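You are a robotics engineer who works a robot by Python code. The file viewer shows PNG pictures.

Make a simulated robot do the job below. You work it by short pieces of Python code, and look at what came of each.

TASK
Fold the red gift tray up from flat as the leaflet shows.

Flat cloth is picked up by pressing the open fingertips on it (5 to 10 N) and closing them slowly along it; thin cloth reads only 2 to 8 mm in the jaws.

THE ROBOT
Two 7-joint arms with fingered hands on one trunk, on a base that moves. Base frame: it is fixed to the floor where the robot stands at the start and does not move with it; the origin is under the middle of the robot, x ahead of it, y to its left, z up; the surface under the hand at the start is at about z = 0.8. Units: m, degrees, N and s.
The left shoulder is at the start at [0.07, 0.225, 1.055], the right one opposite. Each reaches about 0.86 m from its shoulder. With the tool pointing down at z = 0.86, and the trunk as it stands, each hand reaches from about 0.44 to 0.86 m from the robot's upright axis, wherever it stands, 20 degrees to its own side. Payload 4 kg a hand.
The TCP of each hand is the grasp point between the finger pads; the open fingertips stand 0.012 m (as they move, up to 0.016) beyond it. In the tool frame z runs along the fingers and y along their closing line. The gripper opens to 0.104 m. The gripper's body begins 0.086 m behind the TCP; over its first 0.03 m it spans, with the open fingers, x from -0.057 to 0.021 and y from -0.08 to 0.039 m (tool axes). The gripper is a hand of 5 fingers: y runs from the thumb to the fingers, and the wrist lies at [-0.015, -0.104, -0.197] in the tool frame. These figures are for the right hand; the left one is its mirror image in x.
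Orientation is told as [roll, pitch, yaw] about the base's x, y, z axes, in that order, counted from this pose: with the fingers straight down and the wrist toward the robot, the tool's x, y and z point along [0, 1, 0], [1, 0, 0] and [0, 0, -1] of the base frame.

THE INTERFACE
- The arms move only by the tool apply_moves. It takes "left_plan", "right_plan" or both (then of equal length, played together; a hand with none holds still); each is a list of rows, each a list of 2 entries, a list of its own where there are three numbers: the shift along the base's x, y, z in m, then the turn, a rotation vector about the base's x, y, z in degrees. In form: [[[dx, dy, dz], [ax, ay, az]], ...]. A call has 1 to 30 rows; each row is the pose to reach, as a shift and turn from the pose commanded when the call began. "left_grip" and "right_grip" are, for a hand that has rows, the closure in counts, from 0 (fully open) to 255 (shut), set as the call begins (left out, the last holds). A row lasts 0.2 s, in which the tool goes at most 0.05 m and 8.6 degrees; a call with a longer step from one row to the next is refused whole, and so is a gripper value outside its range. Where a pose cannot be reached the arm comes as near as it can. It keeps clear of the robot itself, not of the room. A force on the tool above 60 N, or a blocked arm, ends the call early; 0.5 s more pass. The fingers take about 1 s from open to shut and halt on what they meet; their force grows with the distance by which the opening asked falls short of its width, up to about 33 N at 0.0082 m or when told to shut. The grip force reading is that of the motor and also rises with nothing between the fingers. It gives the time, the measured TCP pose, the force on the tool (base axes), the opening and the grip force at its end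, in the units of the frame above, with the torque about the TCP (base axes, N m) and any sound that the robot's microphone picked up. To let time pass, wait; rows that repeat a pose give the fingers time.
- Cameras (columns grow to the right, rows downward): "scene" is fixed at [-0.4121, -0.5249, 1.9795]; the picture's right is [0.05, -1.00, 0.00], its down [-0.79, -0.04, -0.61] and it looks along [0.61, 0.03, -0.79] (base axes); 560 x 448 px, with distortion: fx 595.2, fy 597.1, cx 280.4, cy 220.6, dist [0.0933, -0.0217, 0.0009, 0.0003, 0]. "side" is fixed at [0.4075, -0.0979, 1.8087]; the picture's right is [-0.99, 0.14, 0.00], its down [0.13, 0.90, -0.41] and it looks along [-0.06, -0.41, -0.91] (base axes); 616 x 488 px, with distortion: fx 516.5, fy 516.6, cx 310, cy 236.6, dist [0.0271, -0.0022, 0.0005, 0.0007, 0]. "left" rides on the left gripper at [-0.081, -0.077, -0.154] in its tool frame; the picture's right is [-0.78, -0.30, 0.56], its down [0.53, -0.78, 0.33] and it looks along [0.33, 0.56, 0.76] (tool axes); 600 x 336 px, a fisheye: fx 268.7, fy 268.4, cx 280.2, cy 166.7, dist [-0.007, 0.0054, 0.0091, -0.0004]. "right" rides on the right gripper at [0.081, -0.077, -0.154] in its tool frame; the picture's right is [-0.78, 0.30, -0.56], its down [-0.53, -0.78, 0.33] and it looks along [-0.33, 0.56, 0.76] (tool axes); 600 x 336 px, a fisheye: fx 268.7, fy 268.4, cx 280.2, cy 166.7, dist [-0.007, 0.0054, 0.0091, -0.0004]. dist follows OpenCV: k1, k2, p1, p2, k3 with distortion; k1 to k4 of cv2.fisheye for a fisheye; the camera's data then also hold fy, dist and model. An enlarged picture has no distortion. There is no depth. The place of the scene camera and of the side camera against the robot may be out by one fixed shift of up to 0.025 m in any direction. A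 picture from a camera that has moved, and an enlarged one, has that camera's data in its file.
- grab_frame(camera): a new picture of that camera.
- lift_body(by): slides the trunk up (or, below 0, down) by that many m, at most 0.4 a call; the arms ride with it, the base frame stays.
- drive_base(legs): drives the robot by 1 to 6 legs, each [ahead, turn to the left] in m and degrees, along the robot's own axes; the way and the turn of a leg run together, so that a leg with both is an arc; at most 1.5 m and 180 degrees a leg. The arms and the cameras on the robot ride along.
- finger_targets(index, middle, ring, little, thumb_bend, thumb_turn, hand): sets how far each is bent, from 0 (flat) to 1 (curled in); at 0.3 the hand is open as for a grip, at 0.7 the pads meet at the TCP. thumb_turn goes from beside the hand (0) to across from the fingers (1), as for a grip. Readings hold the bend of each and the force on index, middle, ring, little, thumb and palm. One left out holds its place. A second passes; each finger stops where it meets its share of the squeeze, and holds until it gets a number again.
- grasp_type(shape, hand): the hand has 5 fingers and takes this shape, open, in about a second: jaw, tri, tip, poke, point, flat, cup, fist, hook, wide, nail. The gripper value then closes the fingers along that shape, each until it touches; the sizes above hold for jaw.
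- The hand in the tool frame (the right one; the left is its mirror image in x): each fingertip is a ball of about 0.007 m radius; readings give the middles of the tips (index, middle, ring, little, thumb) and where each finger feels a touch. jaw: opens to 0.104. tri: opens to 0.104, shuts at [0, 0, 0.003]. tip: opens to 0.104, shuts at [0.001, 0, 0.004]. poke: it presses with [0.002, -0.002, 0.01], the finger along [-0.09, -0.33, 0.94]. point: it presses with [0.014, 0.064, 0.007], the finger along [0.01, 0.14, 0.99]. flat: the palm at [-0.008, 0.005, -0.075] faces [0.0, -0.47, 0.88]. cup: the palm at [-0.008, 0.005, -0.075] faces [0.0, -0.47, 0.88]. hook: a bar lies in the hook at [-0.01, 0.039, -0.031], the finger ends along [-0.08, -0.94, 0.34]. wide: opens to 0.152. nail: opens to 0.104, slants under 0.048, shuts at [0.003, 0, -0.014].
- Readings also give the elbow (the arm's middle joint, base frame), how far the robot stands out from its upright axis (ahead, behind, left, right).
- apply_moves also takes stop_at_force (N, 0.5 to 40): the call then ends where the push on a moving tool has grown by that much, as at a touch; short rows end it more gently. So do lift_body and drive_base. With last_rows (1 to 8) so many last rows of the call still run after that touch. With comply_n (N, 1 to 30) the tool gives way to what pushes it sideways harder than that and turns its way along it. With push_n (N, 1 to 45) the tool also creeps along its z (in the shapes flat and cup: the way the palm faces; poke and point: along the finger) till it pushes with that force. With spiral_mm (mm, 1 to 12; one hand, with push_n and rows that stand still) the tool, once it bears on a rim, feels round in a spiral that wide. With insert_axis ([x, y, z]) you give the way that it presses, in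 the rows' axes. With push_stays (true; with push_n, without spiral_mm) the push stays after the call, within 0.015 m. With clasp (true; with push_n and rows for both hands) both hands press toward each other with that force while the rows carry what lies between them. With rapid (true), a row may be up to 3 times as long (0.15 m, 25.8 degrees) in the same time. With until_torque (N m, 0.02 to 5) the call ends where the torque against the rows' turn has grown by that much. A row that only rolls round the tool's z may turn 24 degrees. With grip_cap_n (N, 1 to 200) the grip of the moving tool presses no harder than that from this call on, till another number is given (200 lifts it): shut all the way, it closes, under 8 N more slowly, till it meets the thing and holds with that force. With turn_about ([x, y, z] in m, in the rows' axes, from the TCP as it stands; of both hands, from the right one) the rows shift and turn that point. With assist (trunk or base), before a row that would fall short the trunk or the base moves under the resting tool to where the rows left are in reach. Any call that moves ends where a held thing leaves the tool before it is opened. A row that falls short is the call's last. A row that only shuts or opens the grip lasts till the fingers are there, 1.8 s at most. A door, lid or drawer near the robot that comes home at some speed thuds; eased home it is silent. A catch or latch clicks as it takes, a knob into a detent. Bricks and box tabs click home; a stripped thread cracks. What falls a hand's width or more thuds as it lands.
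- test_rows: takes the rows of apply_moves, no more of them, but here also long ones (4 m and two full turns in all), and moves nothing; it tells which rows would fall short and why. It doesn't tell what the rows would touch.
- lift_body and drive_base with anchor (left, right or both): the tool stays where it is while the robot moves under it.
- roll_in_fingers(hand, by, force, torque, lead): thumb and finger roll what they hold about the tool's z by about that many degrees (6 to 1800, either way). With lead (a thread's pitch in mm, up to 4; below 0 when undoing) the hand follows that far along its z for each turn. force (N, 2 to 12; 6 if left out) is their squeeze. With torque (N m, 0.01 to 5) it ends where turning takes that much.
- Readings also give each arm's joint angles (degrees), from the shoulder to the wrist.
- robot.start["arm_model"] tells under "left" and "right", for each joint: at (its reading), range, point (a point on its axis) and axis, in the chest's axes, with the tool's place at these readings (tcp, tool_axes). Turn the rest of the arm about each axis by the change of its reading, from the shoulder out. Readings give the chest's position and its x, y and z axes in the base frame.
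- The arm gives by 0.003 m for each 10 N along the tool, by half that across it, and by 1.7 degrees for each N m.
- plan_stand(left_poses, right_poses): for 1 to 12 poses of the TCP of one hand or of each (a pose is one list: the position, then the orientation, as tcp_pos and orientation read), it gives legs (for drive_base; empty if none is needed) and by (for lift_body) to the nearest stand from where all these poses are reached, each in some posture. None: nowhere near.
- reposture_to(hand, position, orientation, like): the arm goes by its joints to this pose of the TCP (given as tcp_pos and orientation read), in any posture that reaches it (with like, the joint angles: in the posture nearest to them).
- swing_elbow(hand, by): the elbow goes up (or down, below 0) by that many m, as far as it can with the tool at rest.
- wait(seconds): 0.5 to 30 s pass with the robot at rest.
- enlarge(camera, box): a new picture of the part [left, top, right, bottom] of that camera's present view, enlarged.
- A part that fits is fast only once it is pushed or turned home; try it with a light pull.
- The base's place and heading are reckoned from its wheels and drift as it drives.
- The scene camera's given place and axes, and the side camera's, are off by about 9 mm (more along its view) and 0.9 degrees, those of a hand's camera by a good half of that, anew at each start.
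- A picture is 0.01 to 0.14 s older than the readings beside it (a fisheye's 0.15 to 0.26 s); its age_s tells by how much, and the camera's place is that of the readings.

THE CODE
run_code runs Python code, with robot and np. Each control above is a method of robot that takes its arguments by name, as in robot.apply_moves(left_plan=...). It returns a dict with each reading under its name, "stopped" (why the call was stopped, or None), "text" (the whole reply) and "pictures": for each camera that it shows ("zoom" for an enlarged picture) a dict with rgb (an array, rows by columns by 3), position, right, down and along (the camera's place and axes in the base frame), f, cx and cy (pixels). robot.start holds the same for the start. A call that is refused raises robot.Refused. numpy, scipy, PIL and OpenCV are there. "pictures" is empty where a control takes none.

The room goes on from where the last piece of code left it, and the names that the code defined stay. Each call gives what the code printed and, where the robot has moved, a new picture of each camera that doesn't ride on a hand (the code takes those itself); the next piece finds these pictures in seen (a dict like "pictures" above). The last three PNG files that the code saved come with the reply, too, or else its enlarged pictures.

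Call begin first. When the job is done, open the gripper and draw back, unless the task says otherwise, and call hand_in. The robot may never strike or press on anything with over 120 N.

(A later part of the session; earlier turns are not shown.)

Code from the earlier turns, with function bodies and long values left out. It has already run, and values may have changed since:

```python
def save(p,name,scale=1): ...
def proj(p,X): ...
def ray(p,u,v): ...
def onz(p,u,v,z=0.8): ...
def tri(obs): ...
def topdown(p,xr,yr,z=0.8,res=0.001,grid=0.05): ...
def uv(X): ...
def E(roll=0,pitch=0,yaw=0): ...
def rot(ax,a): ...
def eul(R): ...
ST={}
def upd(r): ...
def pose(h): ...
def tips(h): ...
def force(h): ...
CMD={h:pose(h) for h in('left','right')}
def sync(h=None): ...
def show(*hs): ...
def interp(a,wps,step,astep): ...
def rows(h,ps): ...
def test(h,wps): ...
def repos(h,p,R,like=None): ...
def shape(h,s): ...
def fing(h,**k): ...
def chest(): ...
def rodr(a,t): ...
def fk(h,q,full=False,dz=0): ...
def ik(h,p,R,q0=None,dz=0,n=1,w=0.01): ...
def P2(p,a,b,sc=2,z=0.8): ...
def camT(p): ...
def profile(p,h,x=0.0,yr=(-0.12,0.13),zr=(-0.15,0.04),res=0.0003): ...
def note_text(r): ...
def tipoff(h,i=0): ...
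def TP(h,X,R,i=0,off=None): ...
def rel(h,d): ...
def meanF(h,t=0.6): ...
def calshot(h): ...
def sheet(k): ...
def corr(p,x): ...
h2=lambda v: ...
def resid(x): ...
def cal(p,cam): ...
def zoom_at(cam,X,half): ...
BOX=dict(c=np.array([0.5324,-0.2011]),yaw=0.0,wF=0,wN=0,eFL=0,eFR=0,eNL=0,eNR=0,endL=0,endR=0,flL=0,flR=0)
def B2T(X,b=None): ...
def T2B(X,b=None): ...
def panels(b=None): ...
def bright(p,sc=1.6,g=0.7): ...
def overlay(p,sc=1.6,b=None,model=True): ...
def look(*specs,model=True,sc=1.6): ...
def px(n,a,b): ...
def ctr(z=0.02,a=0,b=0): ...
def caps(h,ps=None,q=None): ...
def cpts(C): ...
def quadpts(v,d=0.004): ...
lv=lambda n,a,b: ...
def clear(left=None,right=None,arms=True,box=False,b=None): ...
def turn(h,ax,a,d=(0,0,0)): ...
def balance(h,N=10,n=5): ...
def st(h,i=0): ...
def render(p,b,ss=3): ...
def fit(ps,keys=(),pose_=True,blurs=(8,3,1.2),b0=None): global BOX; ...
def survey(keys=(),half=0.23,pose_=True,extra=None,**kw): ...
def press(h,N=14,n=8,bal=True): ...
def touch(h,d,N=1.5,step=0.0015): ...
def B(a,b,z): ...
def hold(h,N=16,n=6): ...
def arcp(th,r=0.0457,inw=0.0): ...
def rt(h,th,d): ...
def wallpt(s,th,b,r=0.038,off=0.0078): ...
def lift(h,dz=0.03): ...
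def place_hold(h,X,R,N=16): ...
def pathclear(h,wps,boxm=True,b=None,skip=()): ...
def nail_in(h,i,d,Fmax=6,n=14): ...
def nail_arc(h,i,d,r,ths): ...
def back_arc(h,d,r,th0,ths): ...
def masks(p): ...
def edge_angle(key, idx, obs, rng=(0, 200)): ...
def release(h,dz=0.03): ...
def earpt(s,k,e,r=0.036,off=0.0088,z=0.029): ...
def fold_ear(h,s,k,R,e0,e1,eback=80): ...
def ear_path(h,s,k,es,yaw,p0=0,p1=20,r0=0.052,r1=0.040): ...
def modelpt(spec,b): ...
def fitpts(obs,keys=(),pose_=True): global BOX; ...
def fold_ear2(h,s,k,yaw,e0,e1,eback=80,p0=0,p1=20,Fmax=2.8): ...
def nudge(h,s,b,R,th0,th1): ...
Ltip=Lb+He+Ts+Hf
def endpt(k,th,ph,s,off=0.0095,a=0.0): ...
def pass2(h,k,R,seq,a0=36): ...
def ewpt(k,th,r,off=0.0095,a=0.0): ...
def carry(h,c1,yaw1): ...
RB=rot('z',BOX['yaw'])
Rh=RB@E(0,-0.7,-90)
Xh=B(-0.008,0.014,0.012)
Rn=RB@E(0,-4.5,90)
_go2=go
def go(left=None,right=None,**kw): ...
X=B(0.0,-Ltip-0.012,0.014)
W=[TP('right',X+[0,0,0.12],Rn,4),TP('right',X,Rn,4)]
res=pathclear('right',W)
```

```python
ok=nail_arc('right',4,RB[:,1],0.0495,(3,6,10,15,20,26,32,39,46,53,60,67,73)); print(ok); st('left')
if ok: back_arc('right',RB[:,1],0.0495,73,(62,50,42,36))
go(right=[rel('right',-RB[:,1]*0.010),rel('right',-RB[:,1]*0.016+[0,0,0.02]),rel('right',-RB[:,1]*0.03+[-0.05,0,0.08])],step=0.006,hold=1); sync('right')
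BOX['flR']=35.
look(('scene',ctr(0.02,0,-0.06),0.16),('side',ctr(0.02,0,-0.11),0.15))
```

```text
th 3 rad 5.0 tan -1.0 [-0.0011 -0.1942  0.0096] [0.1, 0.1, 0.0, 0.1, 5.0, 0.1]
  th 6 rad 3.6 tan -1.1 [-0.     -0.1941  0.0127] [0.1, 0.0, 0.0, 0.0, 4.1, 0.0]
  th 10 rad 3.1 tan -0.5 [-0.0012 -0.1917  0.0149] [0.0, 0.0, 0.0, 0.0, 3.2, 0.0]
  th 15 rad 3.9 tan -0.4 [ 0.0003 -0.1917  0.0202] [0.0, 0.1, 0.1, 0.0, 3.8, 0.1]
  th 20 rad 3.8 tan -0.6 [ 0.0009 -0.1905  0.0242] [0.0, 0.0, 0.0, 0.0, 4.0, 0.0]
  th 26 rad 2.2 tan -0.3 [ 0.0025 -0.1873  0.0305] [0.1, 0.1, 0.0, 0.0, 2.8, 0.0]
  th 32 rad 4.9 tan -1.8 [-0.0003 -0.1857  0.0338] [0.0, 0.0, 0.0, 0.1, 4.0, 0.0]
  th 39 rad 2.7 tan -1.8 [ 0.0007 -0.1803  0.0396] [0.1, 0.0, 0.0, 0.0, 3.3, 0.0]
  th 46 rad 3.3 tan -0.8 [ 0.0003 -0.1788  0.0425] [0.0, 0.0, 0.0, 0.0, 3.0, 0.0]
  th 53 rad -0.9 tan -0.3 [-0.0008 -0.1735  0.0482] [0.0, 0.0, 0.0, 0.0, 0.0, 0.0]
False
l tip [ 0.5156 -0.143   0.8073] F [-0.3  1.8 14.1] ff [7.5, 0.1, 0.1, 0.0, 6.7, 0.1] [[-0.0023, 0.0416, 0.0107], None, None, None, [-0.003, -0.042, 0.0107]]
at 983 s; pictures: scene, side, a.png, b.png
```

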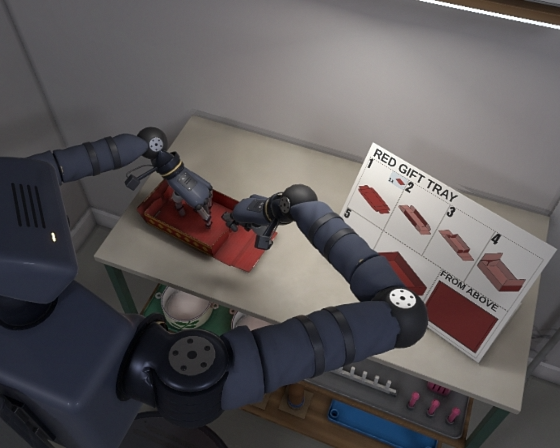

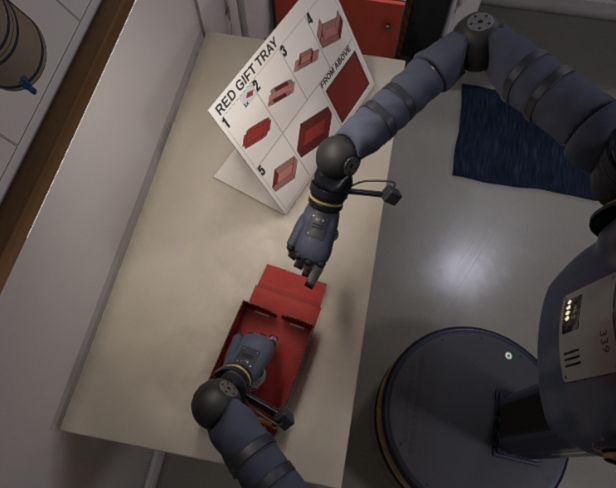

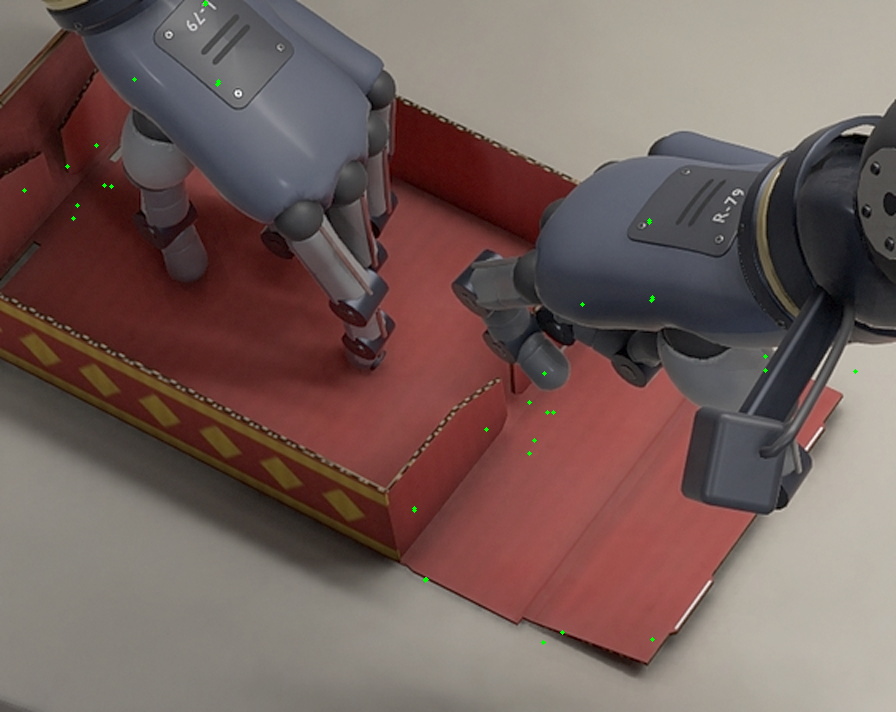

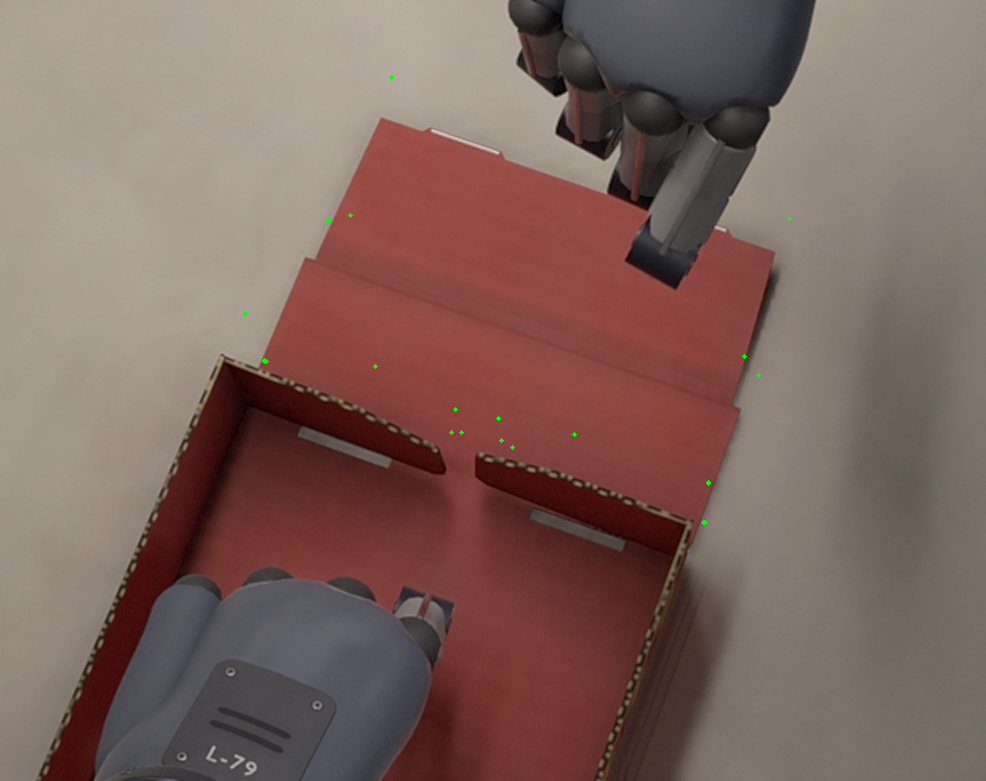

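```python
fitpts([('b',345,447,'slot',2),('b',577,530,'slot',3),('b',381,118,'flR',1),('b',774,252,'flR',2),('b',305,258,'endR',1),('b',740,409,'endR',2),('a',649,664,'flR',2),('a',843,392,'flR',1),('a',521,623,'endR',2),('b',223,357,'wF',2),('b',690,524,'wN',2),('a',387,490,'wN',2)],['flR','wF','wN'])
print(T2B(tips('left')[[0,4]]), T2B(panels()['flR'][1]))
```

```text
{'c': [0.5267, -0.1046], 'yaw': -7.8, 'wF': 89.1, 'wN': 89.4, 'eFL': 88.0, 'eFR': 91.2, 'eNL': 85.0, 'eNR': 89.2, 'endL': 61.4, 'endR': 0.0, 'flL': 65.2, 'flR': 7.3} [-0.2 -0.1 -0.1 -0.6 -0.2  0.   0.  -0.5 -0.   0.6 -0.2  0.  -0.3 -0.5
  0.   0.7 -1.4 -0.2  0.  -0.1  0.1 -1.4 -0.3  0.2]
[[-0.00570227 -0.03938514  0.00713512]
 [-0.00640295  0.03825124  0.00936039]] [ 0.0658     -0.1983103   0.00720034]
at 983 s; pictures: none, as the robot has not moved
```

```python
RB=rot('z',BOX['yaw']); hold('left',16)
Rn=RB@E(0,-4.5,90); X=B(0.0,-Ltip-0.017,0.014)
W=[TP('right',X+[0,0,0.08],Rn,4),TP('right',X,Rn,4)]; res=pathclear('right',W); assert res['leaf'][0]>0.03 and res['hand'][0]>0.02
for w in W: go(right=[w],step=0.02,hold=1)
sync('right')
ok=nail_in('right',4,RB[:,1],Fmax=3.5); st('left')
look(('right',tips('right')[4],0.04),model=False)
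p0,Rq=CMD['right']; p0=p0.copy(); d=RB[:,1]; f=lambda th:-d*0.0495*np.cos(np.radians(th))+np.array([0,0,0.0495*np.sin(np.radians(th))])
for th in (10,14,19,25,32,39,46,53,60,67,73):
    go(right=[(p0+f(th)-f(6)+d*0.0008,Rq)],step=0.0015,hold=1); print(' ',rt('right',th,-d),T2B(tips('right')[4]).round(4),ST['right_finger forces'])
    if max(ST['right_finger forces'])<0.3: break
look(('scene',ctr(0.02,0,-0.06),0.16),('side',ctr(0.02,0,-0.11),0.15))
```

```text
left holding [-0.3  0.9 16.3] [7.9, 0.1, 0.1, 0.1, 7.8, 0.0] 16
path right 11 jm 43 {'table': (0.005, 'thumb', 10)}
  B [ 2.000e-04 -2.141e-01  7.700e-03] F 1.6 2.2 [0.0, 0.0, 0.0, 0.1, 2.7, 0.1]
  B [ 0.0017 -0.2116  0.0073] F 1.1 2.8 [0.0, 0.0, 0.1, 0.0, 2.6, 0.0]
  B [ 0.0016 -0.2112  0.0101] F 0.1 1.2 [0.0, 0.0, 0.0, 0.1, 1.8, 0.0]
  B [ 0.0003 -0.2084  0.0081] F 0.2 4.3 [0.0, 0.0, 0.0, 0.0, 3.3, 0.1]
  B [ 0.0007 -0.2051  0.0069] F 1.1 3.6 [0.0, 0.0, 0.1, 0.0, 3.6, 0.0]
  B [-0.0017 -0.2077  0.0084] F 3.1 3.9 [0.1, 0.1, 0.1, 0.0, 4.9, 0.1]
  B [ 0.0009 -0.2064  0.0061] F 3.3 2.9 [0.0, 0.1, 0.1, 0.0, 5.5, 0.1]
  B [-0.0008 -0.2055  0.0064] F 4.7 3.0 [0.0, 0.0, 0.0, 0.0, 6.2, 0.1]
l tip [ 0.5154 -0.1444  0.8099] F [ 0.6  2.1 16.4] ff [9.3, 0.0, 0.0, 0.1, 6.7, 0.0] [[-0.0036, 0.0413, 0.0106], None, None, None, [-0.0043, -0.044, 0.0112]]
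  th 10 rad 6.3 tan -0.4 [-0.0012 -0.2038  0.0086] [0.0, 0.0, 0.0, 0.0, 5.4, 0.0]
  th 14 rad 6.6 tan -0.6 [-0.0007 -0.2041  0.0117] [0.0, 0.0, 0.1, 0.0, 6.7, 0.0]
  th 19 rad 5.3 tan -0.4 [ 0.     -0.2014  0.0178] [0.0, 0.0, 0.0, 0.0, 6.4, 0.0]
  th 25 rad 5.7 tan -0.9 [ 0.0003 -0.2005  0.0229] [0.0, 0.1, 0.1, 0.1, 6.2, 0.1]
  th 32 rad 6.4 tan -0.2 [-0.0012 -0.1964  0.0282] [0.0, 0.0, 0.0, 0.0, 6.1, 0.1]
  th 39 rad 0.1 tan -0.2 [ 0.0002 -0.1893  0.033 ] [0.1, 0.0, 0.0, 0.1, 0.5, 0.0]
  th 46 rad 0.3 tan 0.2 [ 1.000e-04 -1.865e-01  3.830e-02] [0.0, 0.0, 0.0, 0.0, 0.8, 0.0]
  th 53 rad 0.5 tan -1.5 [-0.0004 -0.1812  0.0409] [0.1, 0.0, 0.1, 0.0, 0.7, 0.0]
  th 60 rad 0.4 tan -0.6 [-0.0023 -0.1771  0.0437] [0.0, 0.0, 0.1, 0.0, 0.7, 0.0]
  th 67 rad -0.1 tan -1.6 [ 1.000e-04 -1.712e-01  4.760e-02] [0.0, 0.0, 0.1, 0.0, 0.8, 0.0]
  th 73 rad 0.8 tan -0.8 [-0.0011 -0.1657  0.0482] [0.0, 0.0, 0.0, 0.1, 0.8, 0.0]
at 1014 s; pictures: scene, side, a.png, b.png
```

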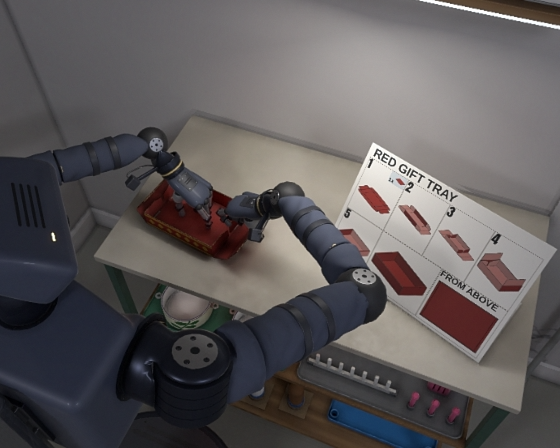

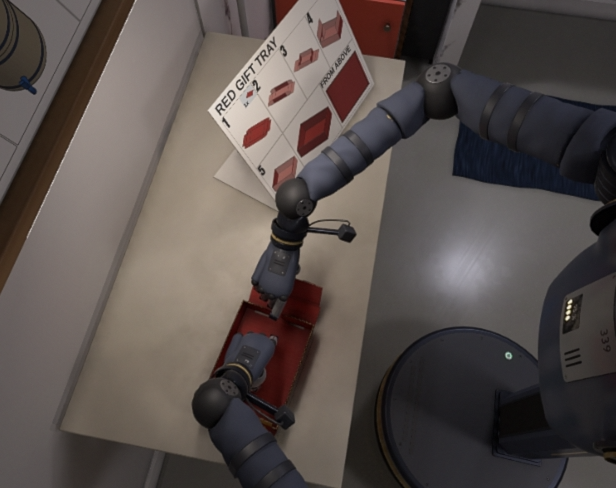

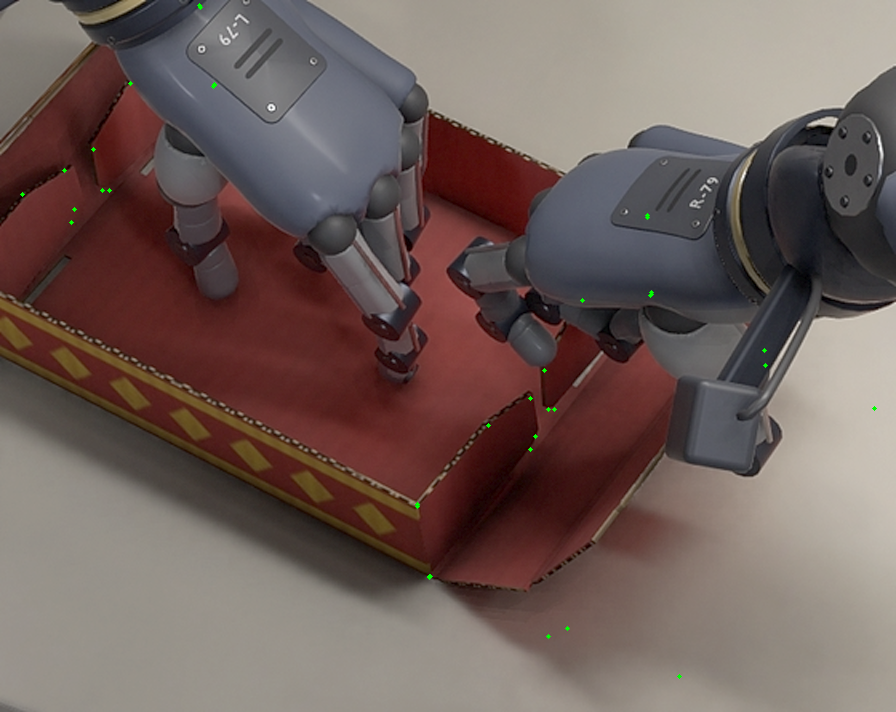

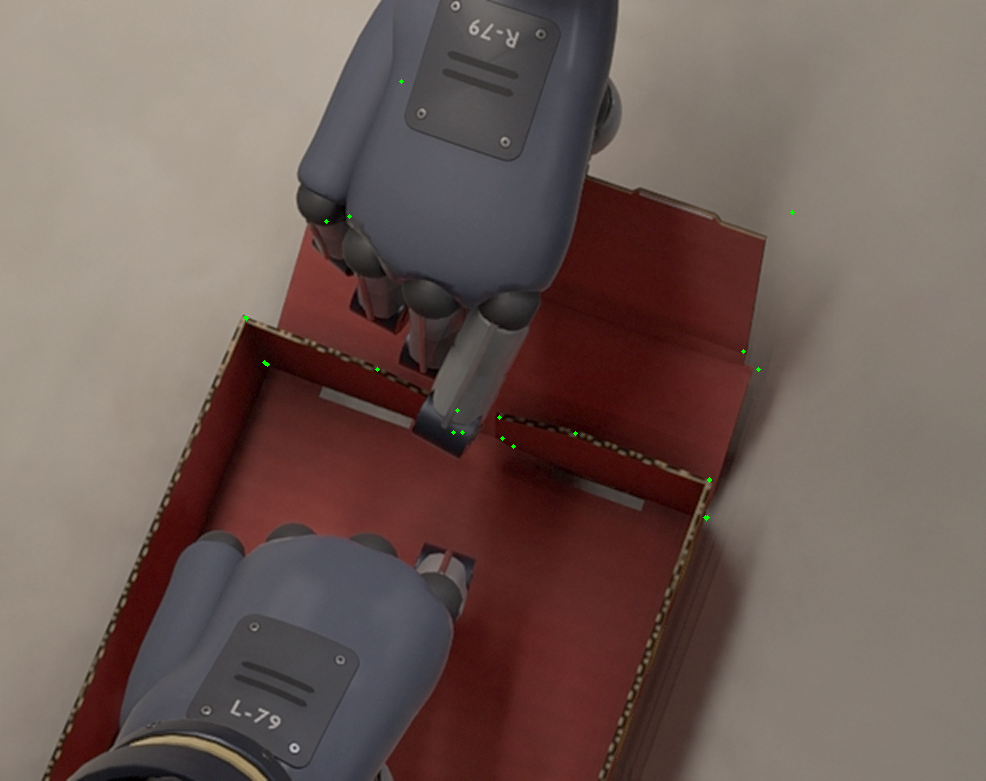

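```python
fing('right',index=0.92); upd(robot.wait(seconds=0.8)); print(ST['right_fingertips'][0],ST['right_finger forces'],clear())
off=tipoff('right',4); Rq=CMD['right'][1]; p0=CMD['right'][0].copy()
g=lambda an,r:-d*r*np.cos(np.radians(an))+np.array([0,0,r*np.sin(np.radians(an))])
for an,r_ in ((42,0.081),(49,0.080),(56,0.079),(62,0.078)):
    x=(p0+g(an,r_)-g(35,0.0815),Rq); print(clear(None,x,arms=False)[-45:],end=' ')
    go(right=[x],step=0.003,hold=1); print(T2B(tips('right')[4]).round(4),ST['right_finger forces'])
BOX['endR']=55; BOX['flR']=35
look(('scene',ctr(0.02,0,-0.06),0.16),('side',ctr(0.02,0,-0.11),0.15))
```

```text
[0.0049, -0.0141, -0.0432] [0.1, 0.0, 0.1, 0.1, 0.7, 0.0] {'left-leaf': ('f0', (0.286)), 'right-leaf': ('fore', (0.129)), 'hands': ('palm', 'palm', (0.04))}
, (0.143)), 'hands': ('palm', 'f1', (0.036))} [-0.002  -0.1601  0.0548] [0.1, 0.0, 0.0, 0.0, 0.8, 0.0]
', (0.15)), 'hands': ('palm', 'f1', (0.028))} [-0.0002 -0.1534  0.0622] [0.0, 0.1, 0.0, 0.0, 0.8, 0.0]
', (0.157)), 'hands': ('palm', 'f1', (0.02))} [-0.001  -0.1448  0.0663] [0.1, 0.1, 0.0, 0.1, 0.9, 0.0]
, (0.163)), 'hands': ('palm', 'f1', (0.012))} [-0.001  -0.139   0.0698] [0.0, 0.0, 0.0, 0.1, 0.7, 0.0]
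at 1021 s; pictures: scene, side, a.png, b.png
```

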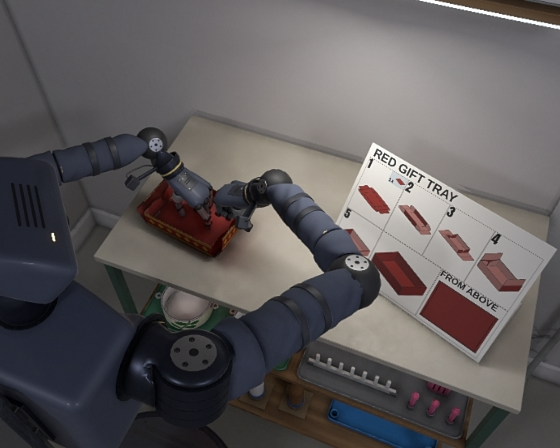

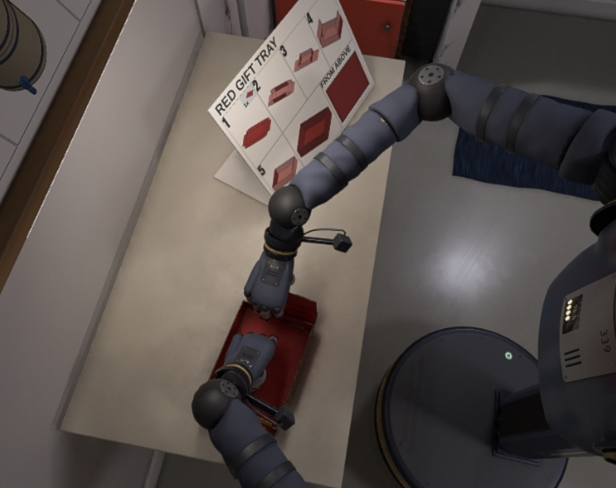

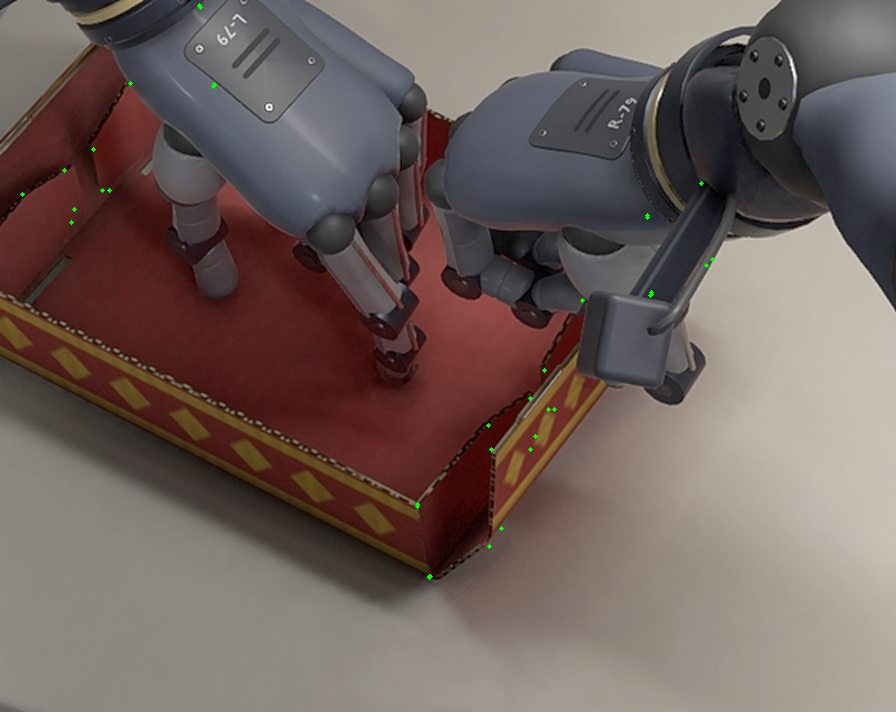

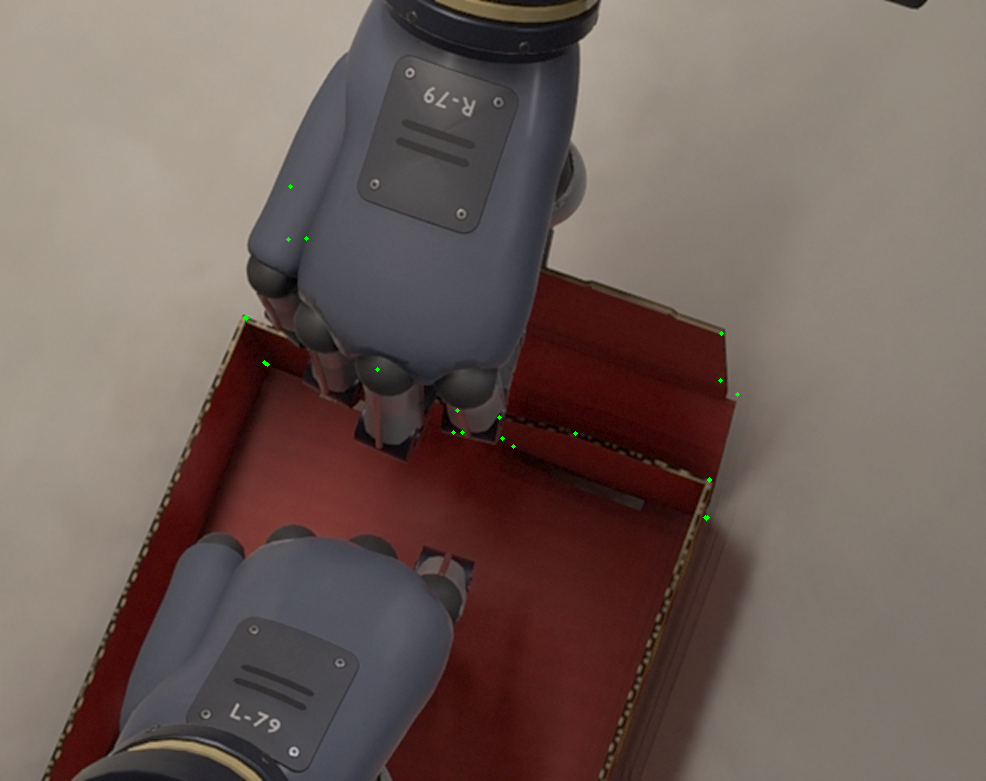

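```python
go(right=[(p0+g(an,r_)-g(35,0.0815),Rq) for an,r_ in ((52,0.081),(42,0.084),(34,0.088),(28,0.095),(24,0.106),(22,0.118))],step=0.004,hold=1); st('right',4)
go(right=[rel('right',-d*0.012+[0,0,0.03]),rel('right',-d*0.03+[-0.03,0,0.09])],step=0.008,hold=1); sync('right')
shape('right','point'); upd(robot.wait(seconds=1.5)); print(ST['right_fingertips'][0]); st('left')
BOX['endR']=33; BOX['flR']=10
look(('scene',ctr(0.02,0,-0.06),0.16),('side',ctr(0.02,0,-0.11),0.15))
```

```text
r tip [ 0.497  -0.3098  0.8461] F [ 0.5  1.  -0.2] ff [0.0, 0.0, 0.0, 0.0, 0.0, 0.1] 
[0.0144, 0.0635, 0.0001]
l tip [ 0.5145 -0.1433  0.8101] F [-0.4  0.2 15.4] ff [9.8, 0.0, 0.1, 0.0, 6.5, 0.1] [[-0.0026, 0.0423, 0.0117], None, None, None, [-0.003, -0.0427, 0.0105]]
at 1032 s; pictures: scene, side, a.png, b.png
```

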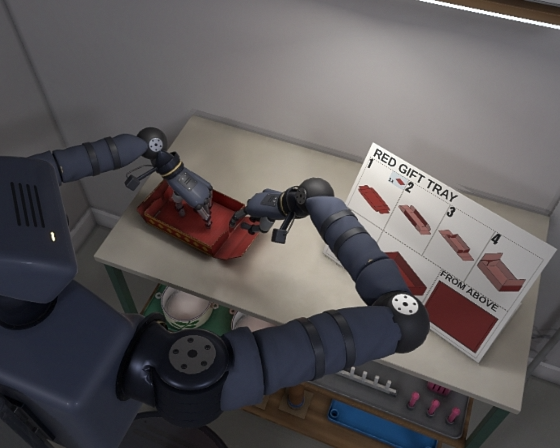

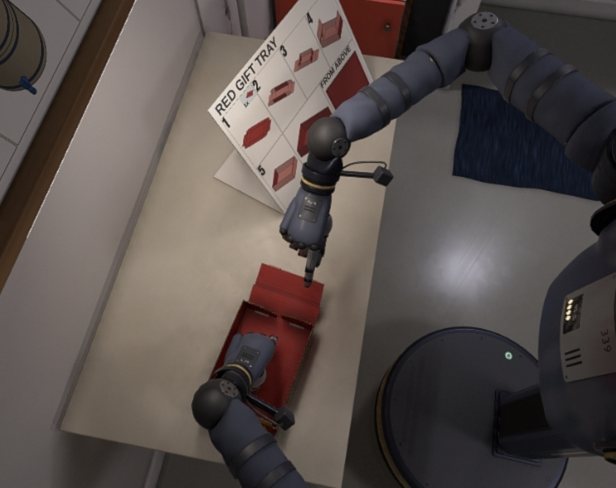

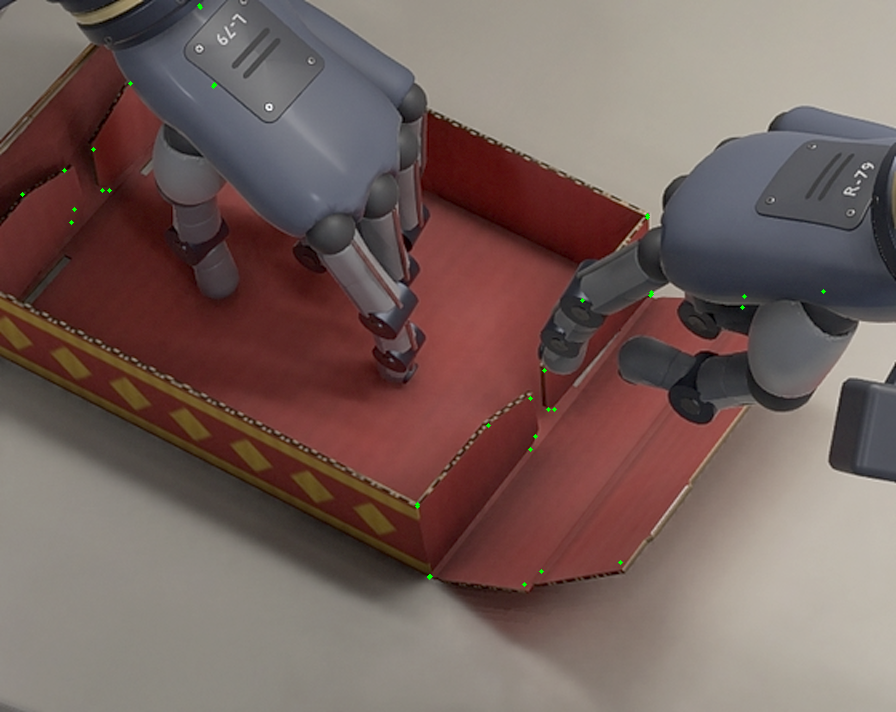

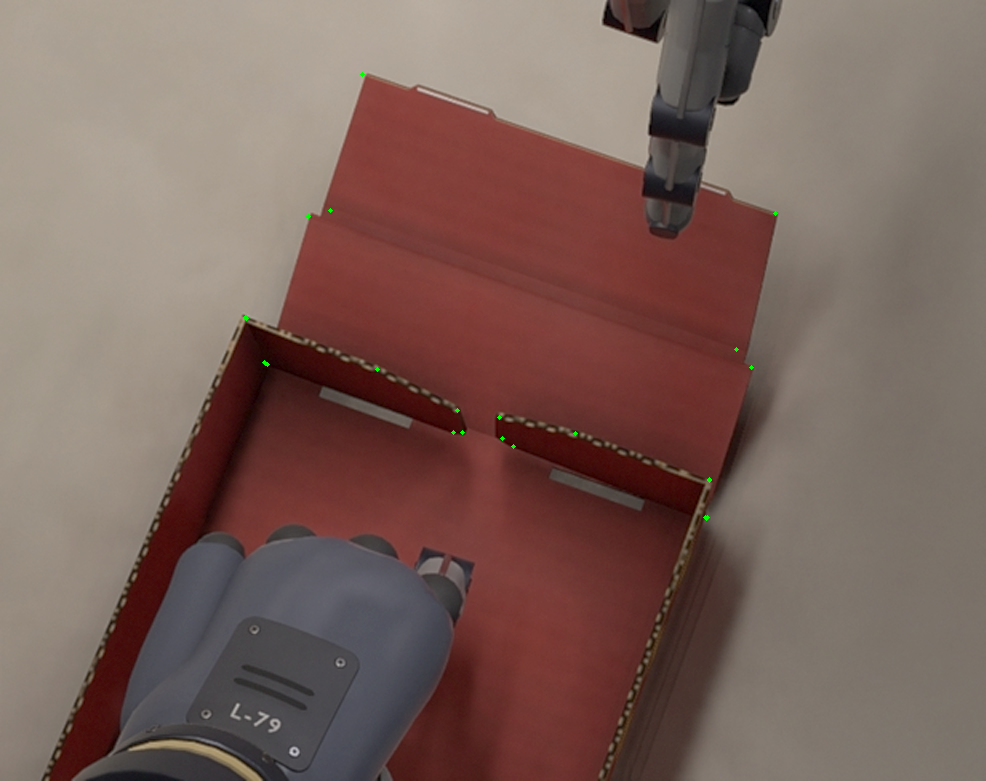

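```python
BOX['endR']=31; BOX['flR']=9
Rp=RB@E(0,-16,72)
W=[TP('right',B(-0.01,-0.205,0.09),Rp),TP('right',B(-0.005,-0.205,0.03),Rp),TP('right',B(0,-0.19,0.02),Rp),TP('right',ewpt(-1,31,0.043,off=0.013),Rp)]
res=pathclear('right',W); assert res['table'][0]>0.001 and res['leaf'][0]>0.02
for w in W: go(right=[w],step=0.02 if w is W[0] else 0.006,hold=1)
st('right')
for th,r in ((35,0.043),(45,0.043),(55,0.042),(65,0.042),(75,0.041),(83,0.040),(88,0.040),(92,0.04),(95,0.04),(98,0.04),(101,0.04)):
    go(right=[TP('right',ewpt(-1,th,r),Rp)],step=0.003,hold=1); print(th,T2B(tips('right')[0]).round(4),ST['right_finger forces'])
    if max(ST['right_finger forces'])>3.2: break
BOX['endR']=90
look(('scene',ctr(0.03,0,-0.04),0.18),('side',ctr(0.03,0,-0.09),0.15))
```

```text
path right 17 jm 44 {'table': (0.005, 'f0', 16), 'flR': (-0.008, 'f0', 16), 'endR': (0.001, 'f0', 16)}
r tip [ 0.5076 -0.2443  0.8118] F [0.  0.  0.1] ff [0.3, 0.0, 0.0, 0.1, 0.1, 0.1] 
35 [-0.0002 -0.1407  0.018 ] [0.5, 0.0, 0.0, 0.0, 0.0, 0.0]
45 [-0.0011 -0.1368  0.0244] [0.7, 0.0, 0.1, 0.0, 0.0, 0.1]
55 [ 0.0003 -0.1317  0.0296] [0.8, 0.1, 0.1, 0.0, 0.0, 0.0]
65 [-0.0006 -0.1272  0.0323] [1.3, 0.0, 0.1, 0.1, 0.0, 0.0]
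75 [-0.0004 -0.1196  0.0373] [1.4, 0.1, 0.1, 0.0, 0.0, 0.0]
83 [ 0.0009 -0.1156  0.0404] [1.3, 0.1, 0.1, 0.0, 0.0, 0.0]
88 [ 0.0015 -0.1105  0.0388] [1.3, 0.0, 0.0, 0.0, 0.1, 0.0]
92 [-0.0012 -0.1089  0.0407] [2.5, 0.1, 0.0, 0.1, 0.0, 0.0]
95 [-0.0021 -0.1087  0.0405] [6.9, 0.0, 0.0, 0.1, 0.0, 0.0]
at 1050 s; pictures: scene, side, a.png, b.png
```

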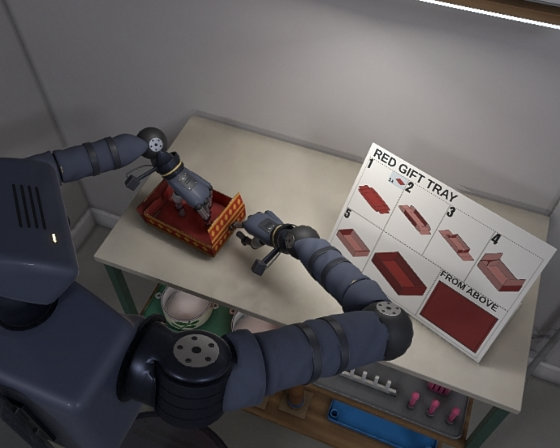

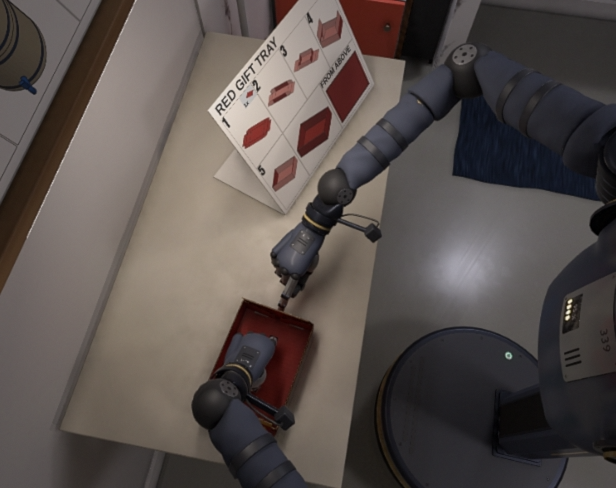

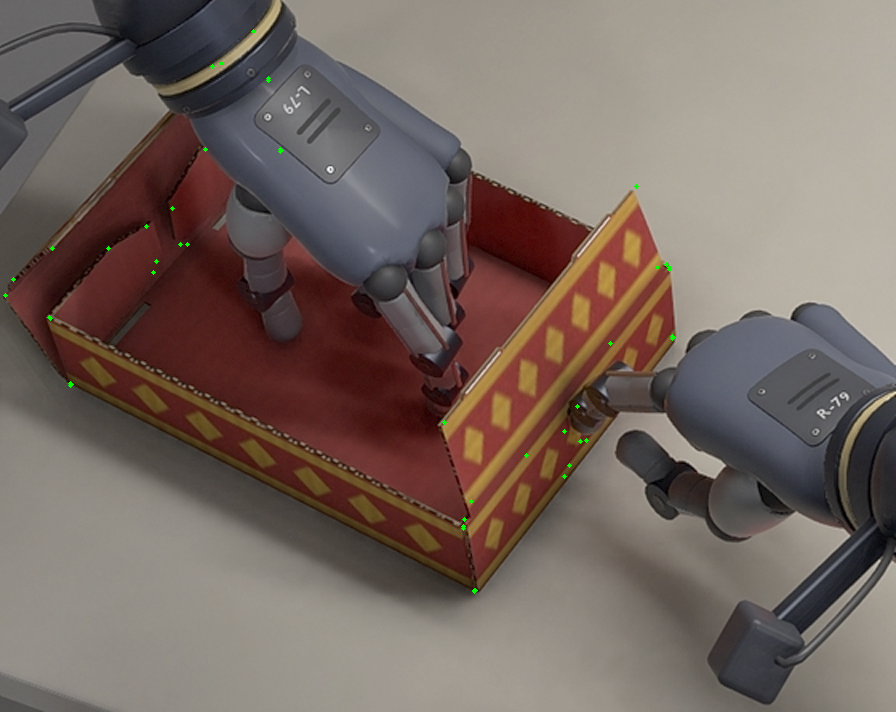

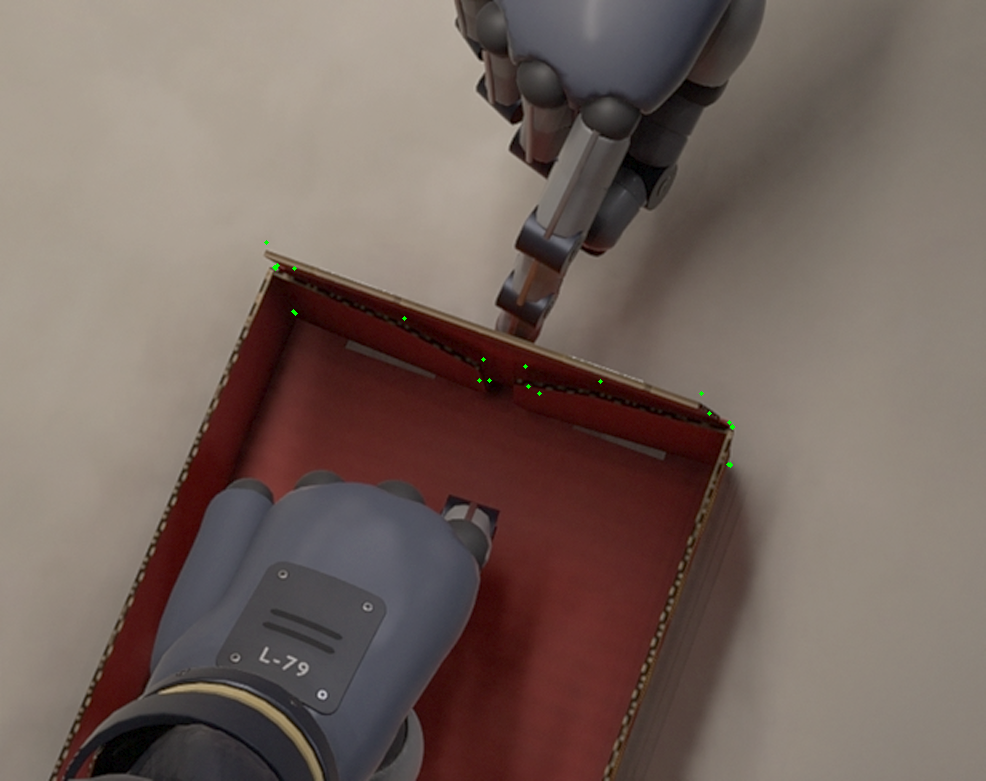

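```python
go(right=[TP('right',ewpt(-1,t,0.040),Rp) for t in (88,78,68,58,50)]+[TP('right',B(0,-0.18,0.04),Rp),TP('right',B(-0.02,-0.21,0.07),Rp),TP('right',B(-0.04,-0.21,0.18),RB@E(0,0,72))],step=0.006); sync('right')
release('left',0.03); go(left=[rel('left',(0,-0.005,0.10))]); go(left=[((0.52,0.11,0.98),RB@E(0,0,-80))]); sync('left')
shape('right','tip'); go(right=[CMD['right']],right_grip=140,hold=8); print(ST['right_fingertips'])
shape('left','point'); upd(robot.wait(seconds=1.0))
BOX['endR']=63; BOX['flR']=10
look(('scene',ctr(0.03),0.19),('side',ctr(0.03),0.2))
```

```text
[[0.0, 0.0299, 0.0044], [-0.0086, -0.0041, -0.047], [-0.0253, -0.0077, -0.0554], [-0.0368, -0.0077, -0.0623], [-0.0005, -0.0302, 0.0028]]
at 1074 s; pictures: scene, side, a.png, b.png
```

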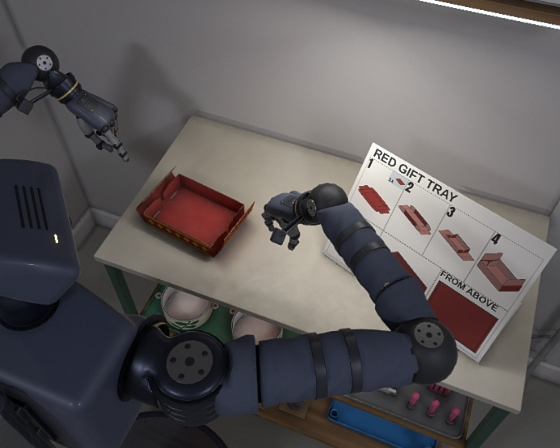

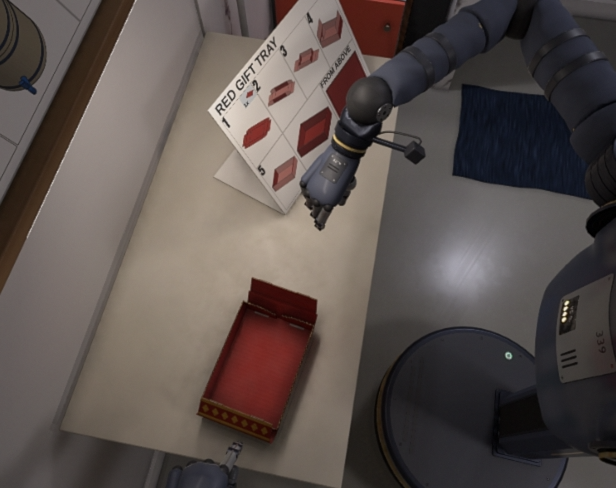

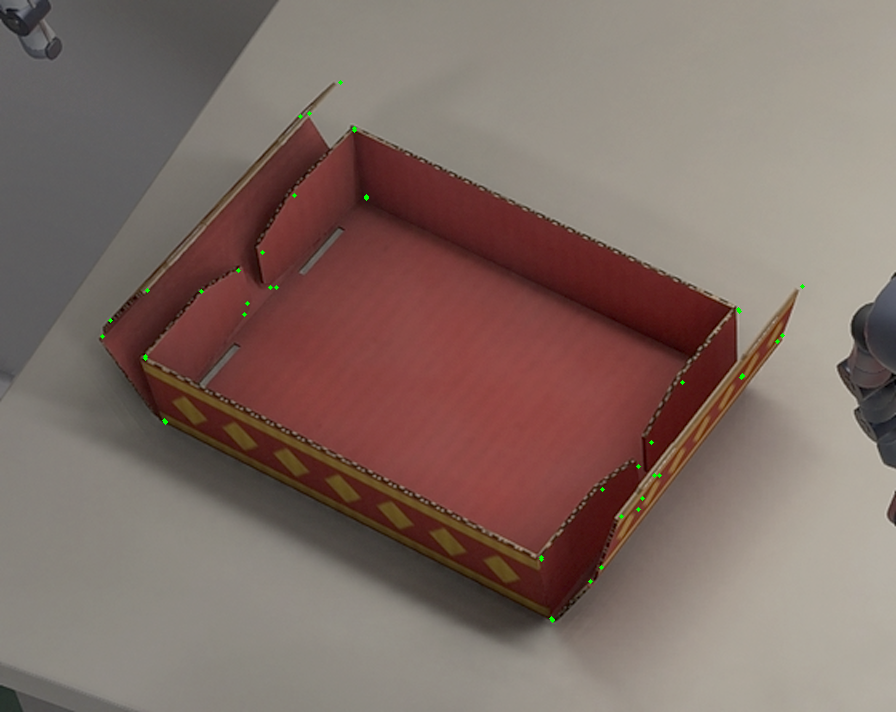

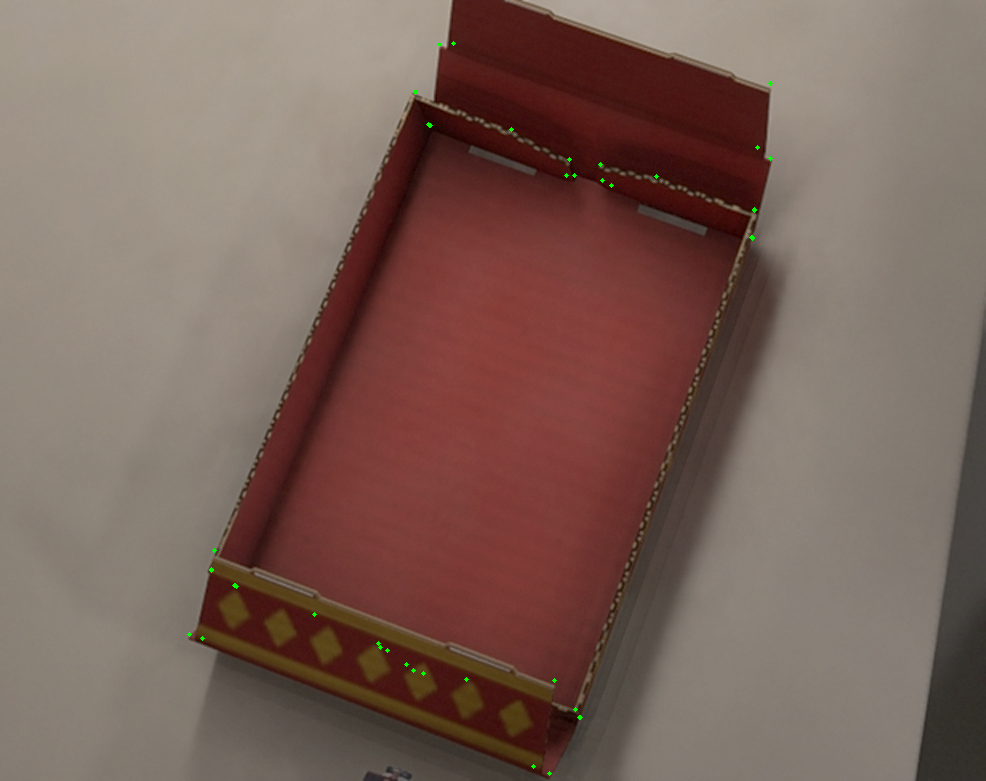

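```python
fitpts([('b',502,160,'slot',2),('b',672,220,'slot',3),('a',322,251,'slot',0),('b',440,47,'endR',1),('b',770,160,'endR',2),('b',189,638,'endL',1),('b',547,777,'endL',2),('a',100,340,'endL',2),('a',335,84,'flL',1),('b',554,686,'flL',2),('a',798,290,'flR',1),('b',770,90,'flR',2),('a',616,519,'flR',2),('a',354,128,'wF',1),('a',736,308,'wF',2),('a',144,359,'wN',1),('a',539,556,'wN',2)],['endL','flL','endR','flR','wF','wN'])
RB=rot('z',BOX['yaw']); Rh=RB@E(0,-0.5,90); Xh=B(-0.008,-0.04,0.012)
W=[((Xh[0],Xh[1]-0.03,0.97),Rh),((Xh[0],Xh[1],0.93),Rh),(Xh+[0,0,0.002],Rh)]; res=pathclear('right',W)
go(right=W[:2]); place_hold('right',Xh,Rh,N=12)
Rp=RB@E(0,22,-35)
SEQA=[(61,63),(70,72),(80,82),(88,92),(90,105),(90,118),(90,130)]
PA=[TP('left',endpt(1,t,p,0.037-0.007*np.radians(t+p-124),off=0.0085),Rp) for t,p in SEQA]
for (t,p),x in list(zip(SEQA,PA))[::2]: print(t,p,clear(x,None,box=True,b={**BOX,'endL':t,'flL':p})[28:],ik('left',*x)[0][2])
```

```text
{'c': [0.5259, -0.1036], 'yaw': -7.8, 'wF': 87.9, 'wN': 90.0, 'eFL': 88.0, 'eFR': 91.2, 'eNL': 85.0, 'eNR': 89.2, 'endL': 60.7, 'endR': 62.7, 'flL': 65.5, 'flR': 11.4} [ 0.9 -0.4  0.4 -0.7 -0.1 -0.   0.3 -0.3  0.7  0.3  0.2  0.1  1.   0.3
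 -0.6 -1.7  0.4 -0.7  0.2 -0.1 -0.1 -1.4  0.4 -1.2  0.4 -1.  -0.6 -0.4
  0.3  0.  -0.7 -1.2 -0.2  0.3]
path right 26 jm 32 {'table': (0.002, 'f0', 25), 'base': (0.001, 'f0', 25)}
right holding [-0.3 -0.7 11.6] [6.0, 0.1, 0.0, 0.0, 6.7, 0.1] 12
61 63 ), 'l:f0-flL': 0.001, 'right-leaf': ('fore', (0.188)), 'hands': ('f0', 'palm', (0.089))} 42
80 82 ), 'l:f0-flL': 0.001, 'right-leaf': ('fore', (0.188)), 'hands': ('f0', 'palm', (0.058))} 43
90 105 ), 'l:f0-flL': 0.001, 'right-leaf': ('fore', (0.188)), 'hands': ('f0', 'palm', (0.047))} 44
90 130 ), 'l:f0-flL': 0.001, 'right-leaf': ('fore', (0.188)), 'hands': ('f0', 'palm', (0.052))} 44
at 1081 s; pictures: scene, side
```

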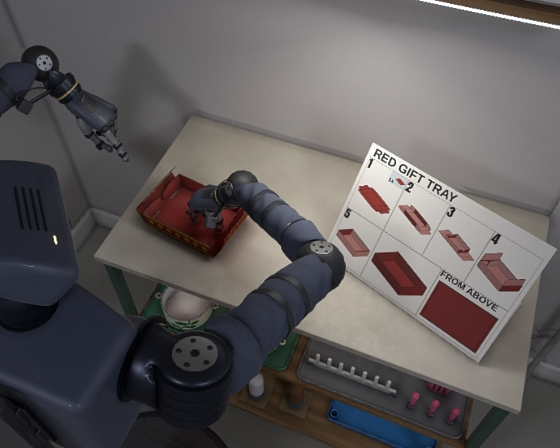

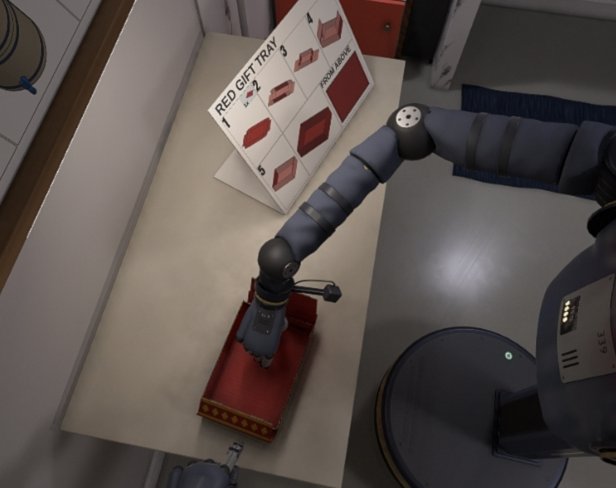

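```python
x0=TP('left',endpt(1,61,65,0.036,off=0.022),Rp)
W=[(x0[0]+[0,0.02,0.05],Rp),x0]; res=pathclear('left',W); assert res['hand'][0]>0.02
for w in W: go(left=[w],step=0.02,hold=1)
sync('left')
for (t,p),x in zip(SEQA,PA):
    go(left=[x],step=0.003,hold=1); print(t,p,T2B(tips('left')[0]).round(4),force('left').round(1),ST['left_finger forces'])
    if max(ST['left_finger forces'])>6: break
BOX['endL'],BOX['flL']=t,p
look(('scene',B(0,0.08,0.04),0.11),('side',B(0,0.08,0.04),0.12),('right',B(0,0.09,0.03),0.09))
```

```text
path left 11 jm 36 {}
61 63 [0.0002 0.1106 0.084 ] [-0.2  0.2 -0.2] [0.0, 0.0, 0.0, 0.0, 0.1, 0.0]
70 72 [-0.0014  0.0935  0.079 ] [0.3 0.4 0.1] [0.2, 0.0, 0.0, 0.1, 0.0, 0.0]
80 82 [-0.0019  0.0795  0.071 ] [ 0.2 -0.9  0.7] [0.6, 0.1, 0.0, 0.0, 0.0, 0.0]
88 92 [-0.001   0.0701  0.0639] [ 0.1 -0.3  1. ] [0.8, 0.0, 0.0, 0.0, 0.0, 0.0]
90 105 [-0.0014  0.0682  0.0549] [ 0.  -1.2  0.6] [1.0, 0.0, 0.1, 0.0, 0.0, 0.0]
90 118 [-0.0009  0.068   0.0485] [-0.2  0.3  1.7] [1.7, 0.0, 0.0, 0.1, 0.0, 0.1]
90 130 [0.0003 0.0702 0.0446] [-0.2 -0.4  1.7] [1.6, 0.0, 0.0, 0.0, 0.0, 0.0]
at 1095 s; pictures: scene, side, a.png, b.png, c.png
```

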